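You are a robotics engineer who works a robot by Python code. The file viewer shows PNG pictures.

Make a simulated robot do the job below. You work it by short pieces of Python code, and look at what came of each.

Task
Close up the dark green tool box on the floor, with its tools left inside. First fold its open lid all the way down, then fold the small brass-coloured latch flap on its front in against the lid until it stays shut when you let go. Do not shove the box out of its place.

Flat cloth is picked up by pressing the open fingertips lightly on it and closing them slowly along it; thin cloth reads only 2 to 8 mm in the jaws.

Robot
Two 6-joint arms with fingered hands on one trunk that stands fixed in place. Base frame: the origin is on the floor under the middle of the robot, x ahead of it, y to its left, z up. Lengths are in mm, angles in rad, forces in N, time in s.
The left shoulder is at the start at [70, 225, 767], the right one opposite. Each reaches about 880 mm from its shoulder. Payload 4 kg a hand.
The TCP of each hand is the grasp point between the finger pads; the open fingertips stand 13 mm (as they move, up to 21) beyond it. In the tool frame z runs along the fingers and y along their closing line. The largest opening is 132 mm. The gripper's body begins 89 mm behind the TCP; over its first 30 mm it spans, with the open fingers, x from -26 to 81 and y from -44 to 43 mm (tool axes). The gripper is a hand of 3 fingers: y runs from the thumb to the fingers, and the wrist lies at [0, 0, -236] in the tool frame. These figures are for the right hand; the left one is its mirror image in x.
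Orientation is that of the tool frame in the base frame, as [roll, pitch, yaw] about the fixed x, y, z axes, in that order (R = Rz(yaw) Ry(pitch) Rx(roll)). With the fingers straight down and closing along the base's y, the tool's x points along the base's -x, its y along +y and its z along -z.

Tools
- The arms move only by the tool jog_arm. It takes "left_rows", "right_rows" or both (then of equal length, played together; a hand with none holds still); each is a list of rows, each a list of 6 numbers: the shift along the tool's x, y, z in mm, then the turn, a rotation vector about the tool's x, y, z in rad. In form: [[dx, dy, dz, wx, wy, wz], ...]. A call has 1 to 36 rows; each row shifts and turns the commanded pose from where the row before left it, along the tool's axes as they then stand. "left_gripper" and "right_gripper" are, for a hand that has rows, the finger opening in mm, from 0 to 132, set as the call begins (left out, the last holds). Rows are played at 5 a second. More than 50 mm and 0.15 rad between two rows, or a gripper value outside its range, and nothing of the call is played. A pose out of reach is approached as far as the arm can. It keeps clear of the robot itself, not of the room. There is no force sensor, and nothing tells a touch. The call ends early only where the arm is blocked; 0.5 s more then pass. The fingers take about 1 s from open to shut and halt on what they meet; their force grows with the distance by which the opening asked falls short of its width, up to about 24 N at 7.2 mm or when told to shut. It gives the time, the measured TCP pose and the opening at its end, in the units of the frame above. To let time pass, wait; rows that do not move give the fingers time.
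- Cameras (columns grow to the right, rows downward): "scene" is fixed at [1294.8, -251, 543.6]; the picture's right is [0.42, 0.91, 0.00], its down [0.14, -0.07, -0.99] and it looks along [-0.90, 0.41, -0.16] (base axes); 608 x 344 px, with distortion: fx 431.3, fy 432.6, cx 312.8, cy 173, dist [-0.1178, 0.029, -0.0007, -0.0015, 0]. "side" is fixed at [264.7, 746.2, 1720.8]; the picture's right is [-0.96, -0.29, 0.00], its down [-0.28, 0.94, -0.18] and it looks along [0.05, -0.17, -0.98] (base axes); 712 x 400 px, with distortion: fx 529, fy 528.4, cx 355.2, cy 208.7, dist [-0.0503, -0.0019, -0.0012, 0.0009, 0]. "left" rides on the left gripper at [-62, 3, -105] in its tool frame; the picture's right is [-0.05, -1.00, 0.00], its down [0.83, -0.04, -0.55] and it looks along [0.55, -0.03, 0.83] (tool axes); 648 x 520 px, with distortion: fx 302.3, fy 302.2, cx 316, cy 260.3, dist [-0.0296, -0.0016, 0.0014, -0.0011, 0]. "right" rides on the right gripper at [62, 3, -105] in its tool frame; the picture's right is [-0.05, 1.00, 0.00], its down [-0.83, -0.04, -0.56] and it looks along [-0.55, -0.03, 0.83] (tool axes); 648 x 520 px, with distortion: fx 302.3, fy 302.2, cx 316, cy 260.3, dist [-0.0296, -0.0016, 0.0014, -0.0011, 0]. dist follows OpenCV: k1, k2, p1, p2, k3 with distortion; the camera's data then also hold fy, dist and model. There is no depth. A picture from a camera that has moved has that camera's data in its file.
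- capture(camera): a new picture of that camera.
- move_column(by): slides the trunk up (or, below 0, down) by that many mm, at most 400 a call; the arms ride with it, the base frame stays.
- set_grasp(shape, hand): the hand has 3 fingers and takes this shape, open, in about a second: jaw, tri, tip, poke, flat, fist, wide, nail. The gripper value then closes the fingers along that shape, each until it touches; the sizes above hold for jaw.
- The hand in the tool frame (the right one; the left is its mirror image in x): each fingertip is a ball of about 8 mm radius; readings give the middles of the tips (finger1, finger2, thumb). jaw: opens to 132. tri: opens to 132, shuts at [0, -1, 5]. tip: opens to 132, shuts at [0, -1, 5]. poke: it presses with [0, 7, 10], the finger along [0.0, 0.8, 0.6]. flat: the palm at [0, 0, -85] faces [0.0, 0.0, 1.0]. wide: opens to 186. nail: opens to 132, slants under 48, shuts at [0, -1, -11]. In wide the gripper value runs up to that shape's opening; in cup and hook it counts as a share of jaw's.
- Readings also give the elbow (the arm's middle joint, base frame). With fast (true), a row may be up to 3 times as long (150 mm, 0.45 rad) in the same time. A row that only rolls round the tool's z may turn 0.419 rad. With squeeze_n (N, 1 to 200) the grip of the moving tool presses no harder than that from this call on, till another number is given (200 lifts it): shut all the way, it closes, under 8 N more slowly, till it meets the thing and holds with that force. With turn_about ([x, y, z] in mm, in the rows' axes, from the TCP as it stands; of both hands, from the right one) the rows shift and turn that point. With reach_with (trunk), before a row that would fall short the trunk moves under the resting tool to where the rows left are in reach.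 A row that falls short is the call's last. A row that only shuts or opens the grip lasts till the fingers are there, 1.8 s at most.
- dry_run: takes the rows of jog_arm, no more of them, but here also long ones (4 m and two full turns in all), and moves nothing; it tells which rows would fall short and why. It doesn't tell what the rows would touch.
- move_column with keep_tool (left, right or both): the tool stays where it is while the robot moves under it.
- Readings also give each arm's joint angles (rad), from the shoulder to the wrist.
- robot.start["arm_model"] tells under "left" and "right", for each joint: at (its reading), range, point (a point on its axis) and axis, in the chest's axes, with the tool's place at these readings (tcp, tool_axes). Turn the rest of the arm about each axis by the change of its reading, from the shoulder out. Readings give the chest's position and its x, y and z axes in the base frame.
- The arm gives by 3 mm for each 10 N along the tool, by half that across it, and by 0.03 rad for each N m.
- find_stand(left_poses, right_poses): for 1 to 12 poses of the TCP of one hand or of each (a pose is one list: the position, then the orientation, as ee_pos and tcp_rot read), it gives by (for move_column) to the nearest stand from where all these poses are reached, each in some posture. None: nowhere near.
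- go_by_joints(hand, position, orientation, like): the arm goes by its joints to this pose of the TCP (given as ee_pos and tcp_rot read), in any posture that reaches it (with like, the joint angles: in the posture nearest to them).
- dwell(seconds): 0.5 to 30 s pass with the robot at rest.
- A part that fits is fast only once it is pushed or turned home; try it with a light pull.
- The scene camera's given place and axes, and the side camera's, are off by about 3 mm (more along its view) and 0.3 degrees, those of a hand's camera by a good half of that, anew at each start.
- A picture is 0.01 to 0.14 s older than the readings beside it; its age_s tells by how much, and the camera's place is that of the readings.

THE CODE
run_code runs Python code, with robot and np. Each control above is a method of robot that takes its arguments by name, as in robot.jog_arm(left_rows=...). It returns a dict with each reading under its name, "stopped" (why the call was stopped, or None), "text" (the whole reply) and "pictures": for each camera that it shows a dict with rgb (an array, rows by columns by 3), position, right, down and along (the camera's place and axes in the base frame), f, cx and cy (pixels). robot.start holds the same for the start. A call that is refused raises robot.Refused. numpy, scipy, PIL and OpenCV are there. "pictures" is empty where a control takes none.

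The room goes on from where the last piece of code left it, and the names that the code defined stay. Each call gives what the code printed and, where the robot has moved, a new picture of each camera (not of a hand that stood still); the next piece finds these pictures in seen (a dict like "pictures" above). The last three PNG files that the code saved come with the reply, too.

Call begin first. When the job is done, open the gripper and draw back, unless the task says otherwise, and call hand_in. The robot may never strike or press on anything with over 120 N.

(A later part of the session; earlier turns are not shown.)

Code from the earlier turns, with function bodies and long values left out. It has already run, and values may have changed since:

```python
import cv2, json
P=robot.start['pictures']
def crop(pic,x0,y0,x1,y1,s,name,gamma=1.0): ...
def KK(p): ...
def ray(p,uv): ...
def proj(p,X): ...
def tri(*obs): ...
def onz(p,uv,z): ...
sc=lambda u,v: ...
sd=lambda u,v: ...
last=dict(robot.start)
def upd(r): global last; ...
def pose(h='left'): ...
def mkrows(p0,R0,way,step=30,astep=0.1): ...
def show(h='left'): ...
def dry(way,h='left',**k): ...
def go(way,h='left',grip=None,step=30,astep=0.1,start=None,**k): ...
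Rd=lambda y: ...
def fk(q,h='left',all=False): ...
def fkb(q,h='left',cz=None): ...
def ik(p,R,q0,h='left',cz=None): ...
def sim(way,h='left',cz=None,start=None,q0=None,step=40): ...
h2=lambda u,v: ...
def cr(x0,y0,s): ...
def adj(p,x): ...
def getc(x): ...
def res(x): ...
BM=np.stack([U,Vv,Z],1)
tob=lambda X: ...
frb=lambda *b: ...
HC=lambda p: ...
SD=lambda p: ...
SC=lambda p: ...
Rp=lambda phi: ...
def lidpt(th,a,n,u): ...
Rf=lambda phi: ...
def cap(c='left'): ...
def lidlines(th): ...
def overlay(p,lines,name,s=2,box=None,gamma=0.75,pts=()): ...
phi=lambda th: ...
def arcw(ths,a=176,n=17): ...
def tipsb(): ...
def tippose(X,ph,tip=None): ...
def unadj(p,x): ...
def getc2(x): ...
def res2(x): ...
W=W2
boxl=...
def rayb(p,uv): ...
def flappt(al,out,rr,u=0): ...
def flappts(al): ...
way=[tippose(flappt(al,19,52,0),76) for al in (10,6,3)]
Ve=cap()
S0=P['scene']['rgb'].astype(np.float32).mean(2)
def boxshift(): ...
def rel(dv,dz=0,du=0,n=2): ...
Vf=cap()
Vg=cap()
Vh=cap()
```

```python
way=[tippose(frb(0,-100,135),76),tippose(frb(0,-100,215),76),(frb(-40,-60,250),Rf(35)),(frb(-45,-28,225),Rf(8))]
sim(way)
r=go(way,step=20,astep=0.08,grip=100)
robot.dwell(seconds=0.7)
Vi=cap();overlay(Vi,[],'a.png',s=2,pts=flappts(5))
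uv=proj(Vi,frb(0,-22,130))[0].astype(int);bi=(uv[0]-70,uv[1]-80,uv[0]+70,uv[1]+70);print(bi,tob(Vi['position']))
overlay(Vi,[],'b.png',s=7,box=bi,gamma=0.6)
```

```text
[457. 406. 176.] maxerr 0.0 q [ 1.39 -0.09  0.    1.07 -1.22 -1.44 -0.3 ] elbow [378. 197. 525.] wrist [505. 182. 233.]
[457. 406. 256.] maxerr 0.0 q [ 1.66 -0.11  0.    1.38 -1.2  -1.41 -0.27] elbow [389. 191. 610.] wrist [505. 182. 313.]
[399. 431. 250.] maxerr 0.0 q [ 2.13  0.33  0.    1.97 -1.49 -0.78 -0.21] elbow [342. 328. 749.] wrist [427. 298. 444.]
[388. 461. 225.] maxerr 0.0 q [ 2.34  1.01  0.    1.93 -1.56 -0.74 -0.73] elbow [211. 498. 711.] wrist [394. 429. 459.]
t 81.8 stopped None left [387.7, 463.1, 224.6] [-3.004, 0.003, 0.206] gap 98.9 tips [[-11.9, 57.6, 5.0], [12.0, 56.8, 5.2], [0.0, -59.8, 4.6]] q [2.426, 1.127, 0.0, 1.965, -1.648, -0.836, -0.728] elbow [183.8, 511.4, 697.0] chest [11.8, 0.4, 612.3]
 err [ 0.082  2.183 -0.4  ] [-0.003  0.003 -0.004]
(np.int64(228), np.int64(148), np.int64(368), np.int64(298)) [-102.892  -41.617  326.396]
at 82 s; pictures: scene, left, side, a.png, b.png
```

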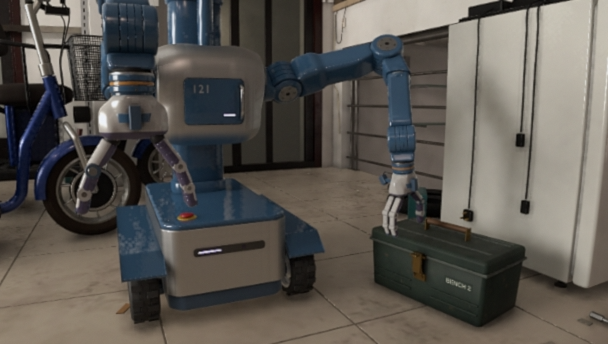

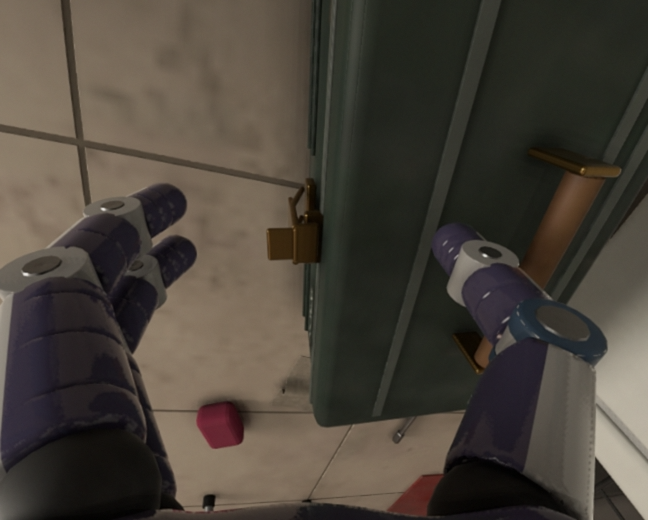

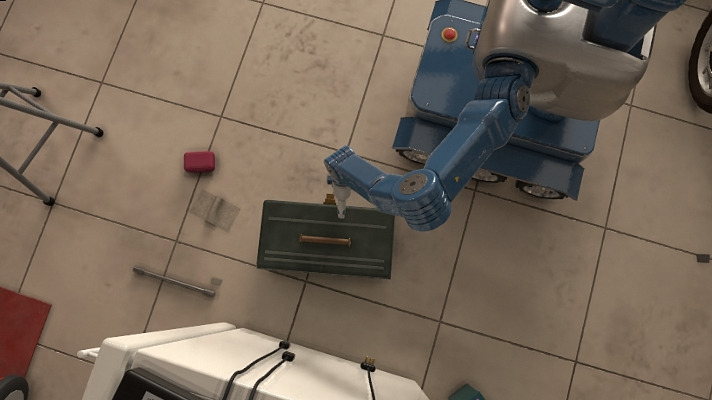

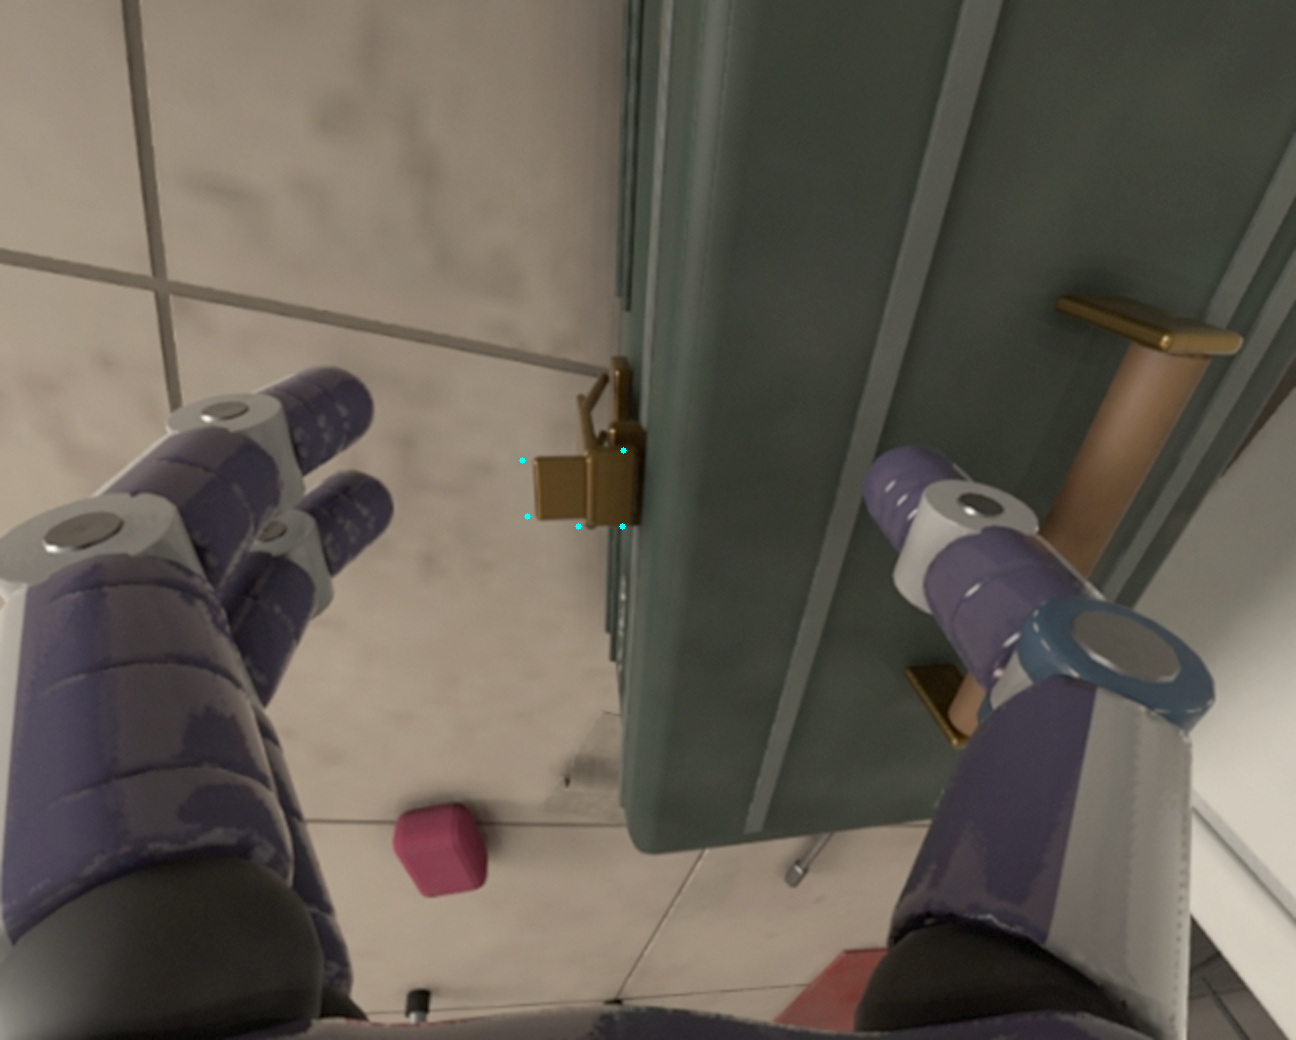

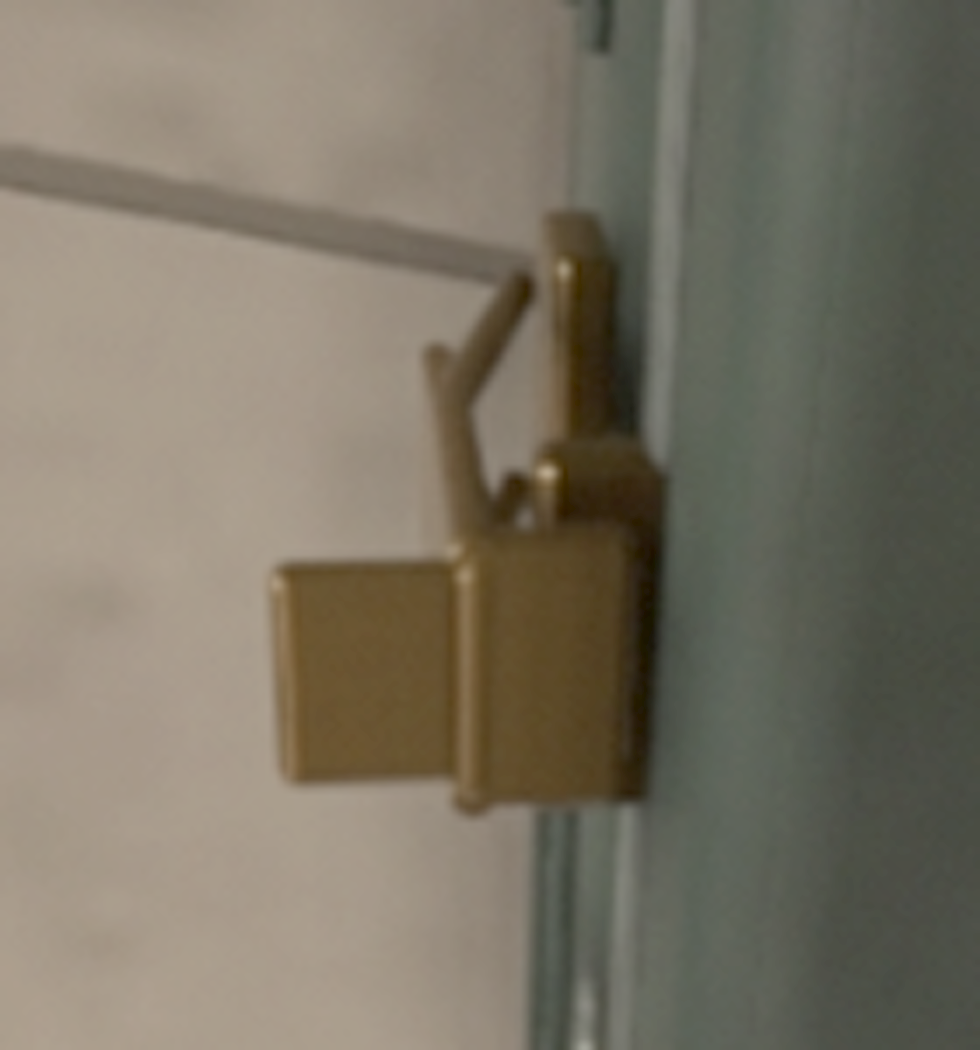

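```python
ch=cr(150,80,6);ci=cr(228,148,7)
Q={}
for k,(a,b) in {'bot':((243,380),(435,352)),'top':((882,437),(457,548)),'tab':((783,541),(280,582)),'tab2':((785,832),(290,778)),'hook':((930,402),(625,535)),'keeper':((822,343),(548,472)),'plate':((262,265),(565,268)),'piv':((150,325),(522,280))}.items():
    X,e=tri((Vh,ch(*a)),(Vi,ci(*b)));Q[k]=tob(X);print(k,np.round(Q[k],1),e)
d=Q['top']-Q['bot'];print('flap lean deg',np.degrees(np.arctan2(-d[1],d[2])))
d=Q['hook']-Q['tab'];print('hook-tab slope',np.degrees(np.arctan2(d[2],d[1])))
# hook vs. wall-parallel
print('open: hook-tab slope',np.degrees(np.arctan2(*(tob(W['hook-'])-tob(W['tab-']))[[2,1]])))
```

```text
bot [-12.4 -26.1  99.9] [0.8, 0.8]
top [-14.7 -27.8 154.3] [0.1, 0.1]
tab [-10.8 -43.8 152.3] [0.3, 0.3]
tab2 [ 11.  -43.6 152.1] [0.1, 0.1]
hook [-14.5 -12.2 153.4] [0.5, 0.5]
keeper [-18.8 -18.7 146.7] [0.3, 0.3]
plate [-18.9 -10.6  92.5] [0.2, 0.2]
piv [-13.9 -14.5  83. ] [0.1, 0.1]
flap lean deg 1.7728434461419342
hook-tab slope 1.9848639595389568
open: hook-tab slope 35.21466221052646
at 82 s; pictures: none, as the robot has not moved
```

```python
def onu(p,uv,u):
    o,d=rayb(p,uv);return o+d*(u-o[0])/d[0]
a=onu(Vi,ci(424,355),-14.7);b=onu(Vi,ci(450,548),-14.7);print(a,b,np.degrees(np.arctan2(a[1]-b[1],b[2]-a[2])))
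way=[(frb(-20,-50,300),Rf(12)),(frb(30,-130,330),Rf(15))]
sim(way)
r=go(way,step=20,grip=132)
r=upd(robot.move_column(by=100));show()
robot.dwell(seconds=4)
print(boxshift())
overlay(cap('scene'),[],'a.png',s=7,box=(350,200,540,340))
overlay(cap('side'),[],'b.png',s=6,box=(225,170,415,320))
Vj=cap();overlay(Vj,[],'c.png',s=2,pts=[frb(Q[k]) for k in('tab','tab2','hook')])
```

```text
[-14.7   -27.828 108.558] [-14.7   -28.411 154.456] 0.72718648252374
[417. 445. 300.] maxerr 0.0 q [ 2.49  0.84  0.    1.96 -1.38 -0.84 -0.75] elbow [222. 465. 766.] wrist [427. 396. 531.]
[482. 377. 330.] maxerr 0.0 q [ 2.37  0.34  0.    1.82 -0.84 -0.71 -0.9 ] elbow [300. 333. 810.] wrist [495. 317. 558.]
t 85.6 stopped None left [483.4, 376.2, 330.5] [-2.881, 0.0, 0.214] gap 131.4 tips [[-11.8, 73.8, 4.9], [12.3, 73.4, 5.4], [0.4, -75.8, 4.4]] q [2.426, 0.367, 0.0, 1.876, -0.901, -0.7, -0.848] elbow [291.7, 342.8, 819.0] chest [11.7, 0.5, 612.3]
 err [ 1.191 -0.566  0.5  ] [-0.001 -0.     0.004]
t 87.4 stopped None left [482.2, 376.7, 428.0] [-2.881, 0.0, 0.214] gap 131.4 tips [[-11.8, 73.8, 4.9], [12.3, 73.4, 5.4], [0.4, -75.8, 4.4]] q [2.429, 0.372, 0.0, 1.883, -0.909, -0.702, -0.841] elbow [287.6, 342.8, 919.2] chest [13.6, -0.5, 710.6]
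[[0.5, -0.12999999523162842], [0.11999999731779099, -0.17000000178813934]]
at 91 s; pictures: scene, right, left, side, a.png, b.png, c.png
```

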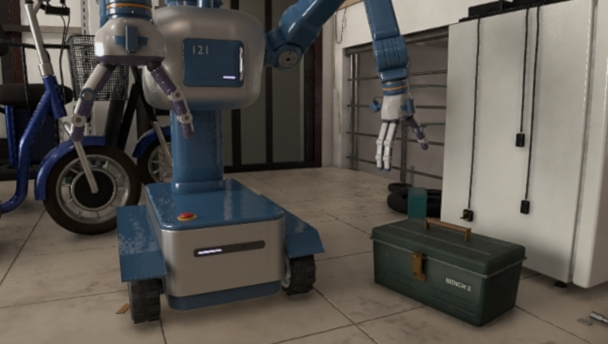

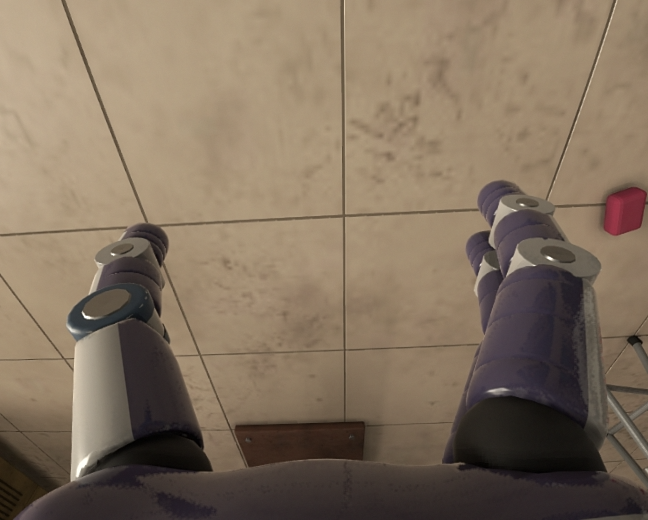

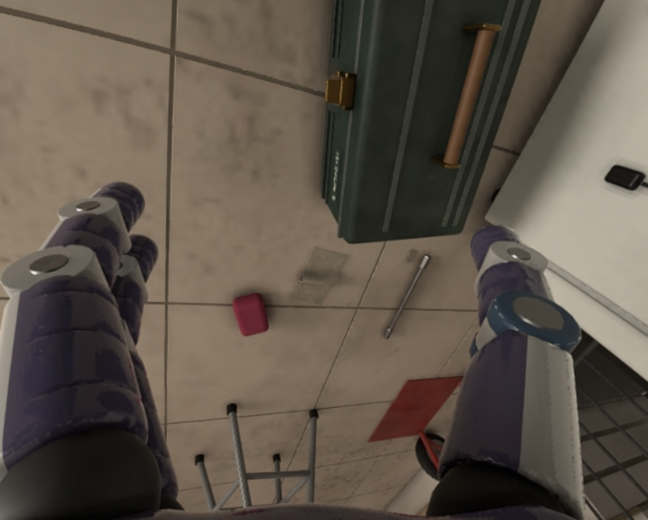

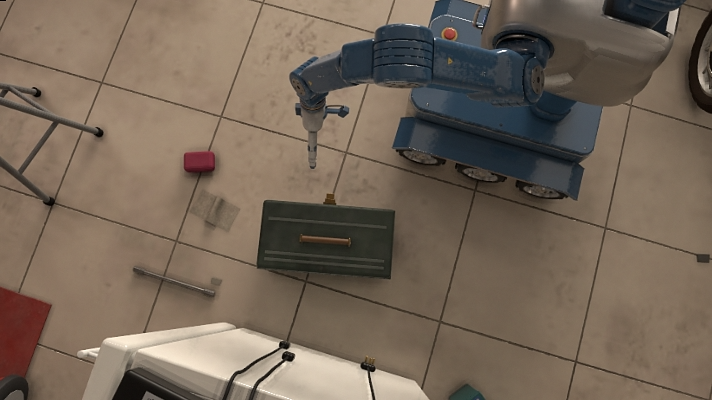

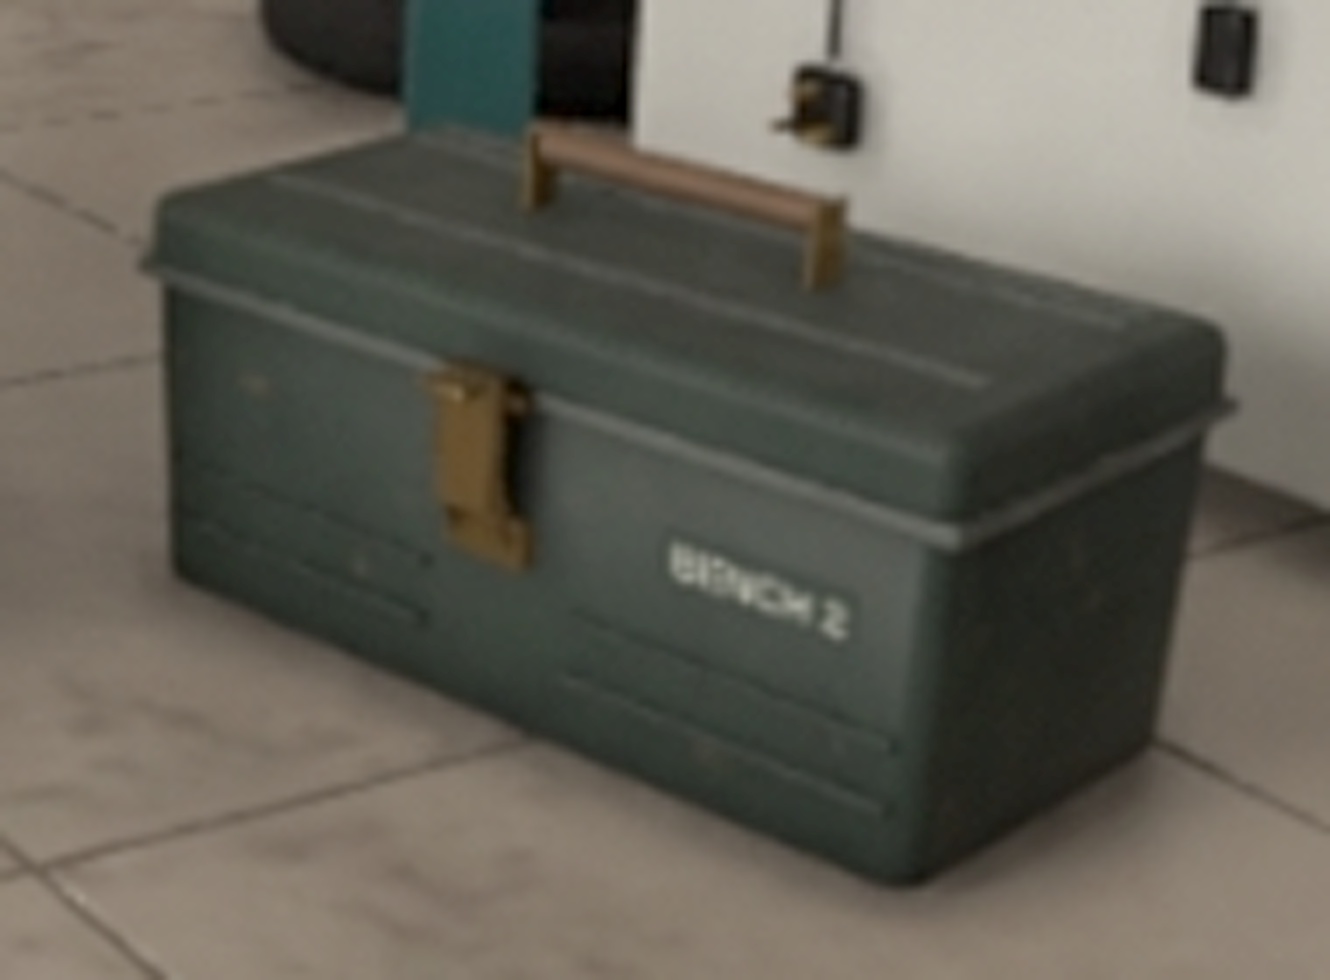

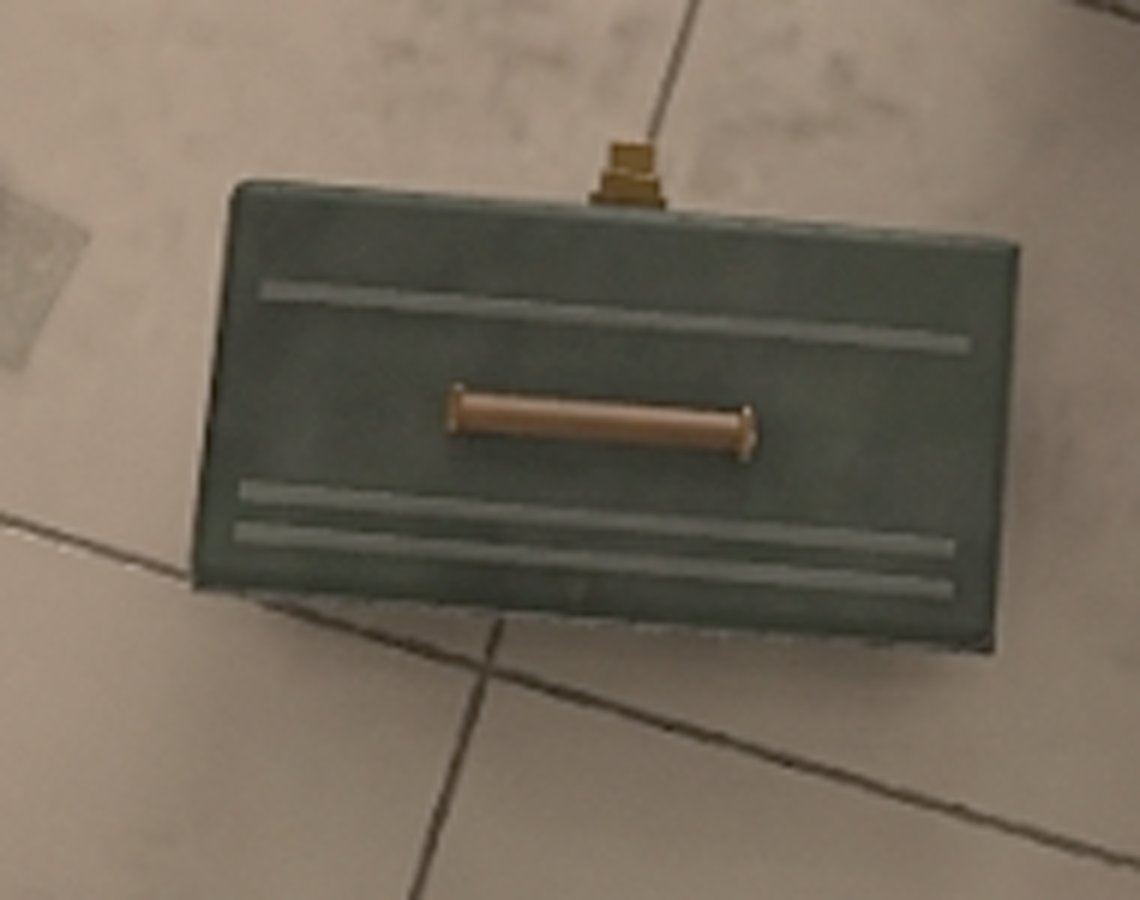

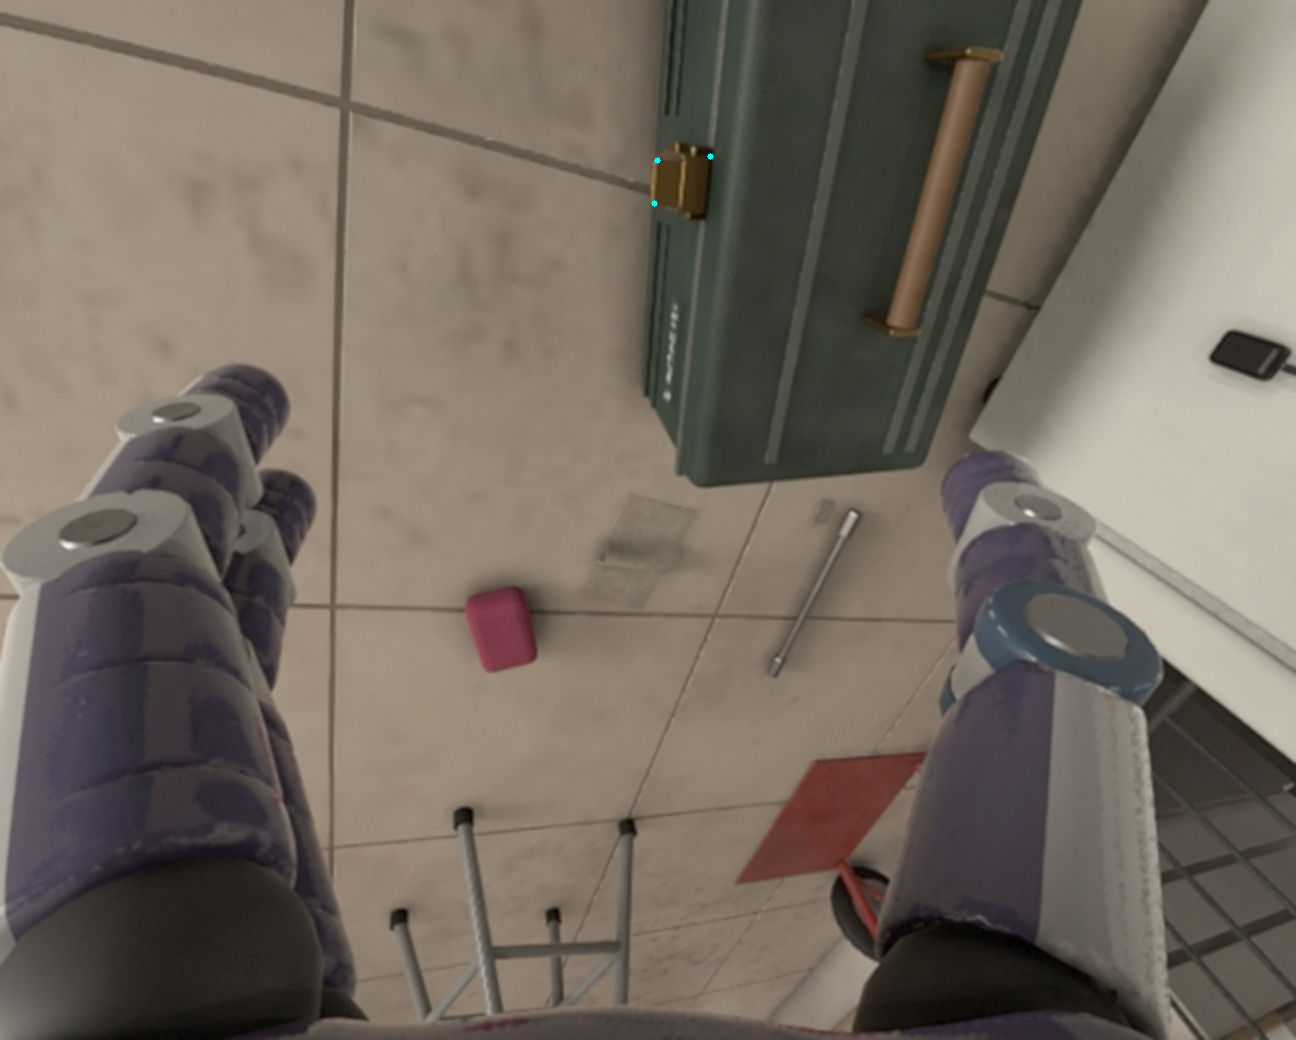

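Request:
hand_in()

```text
Handed in.
```

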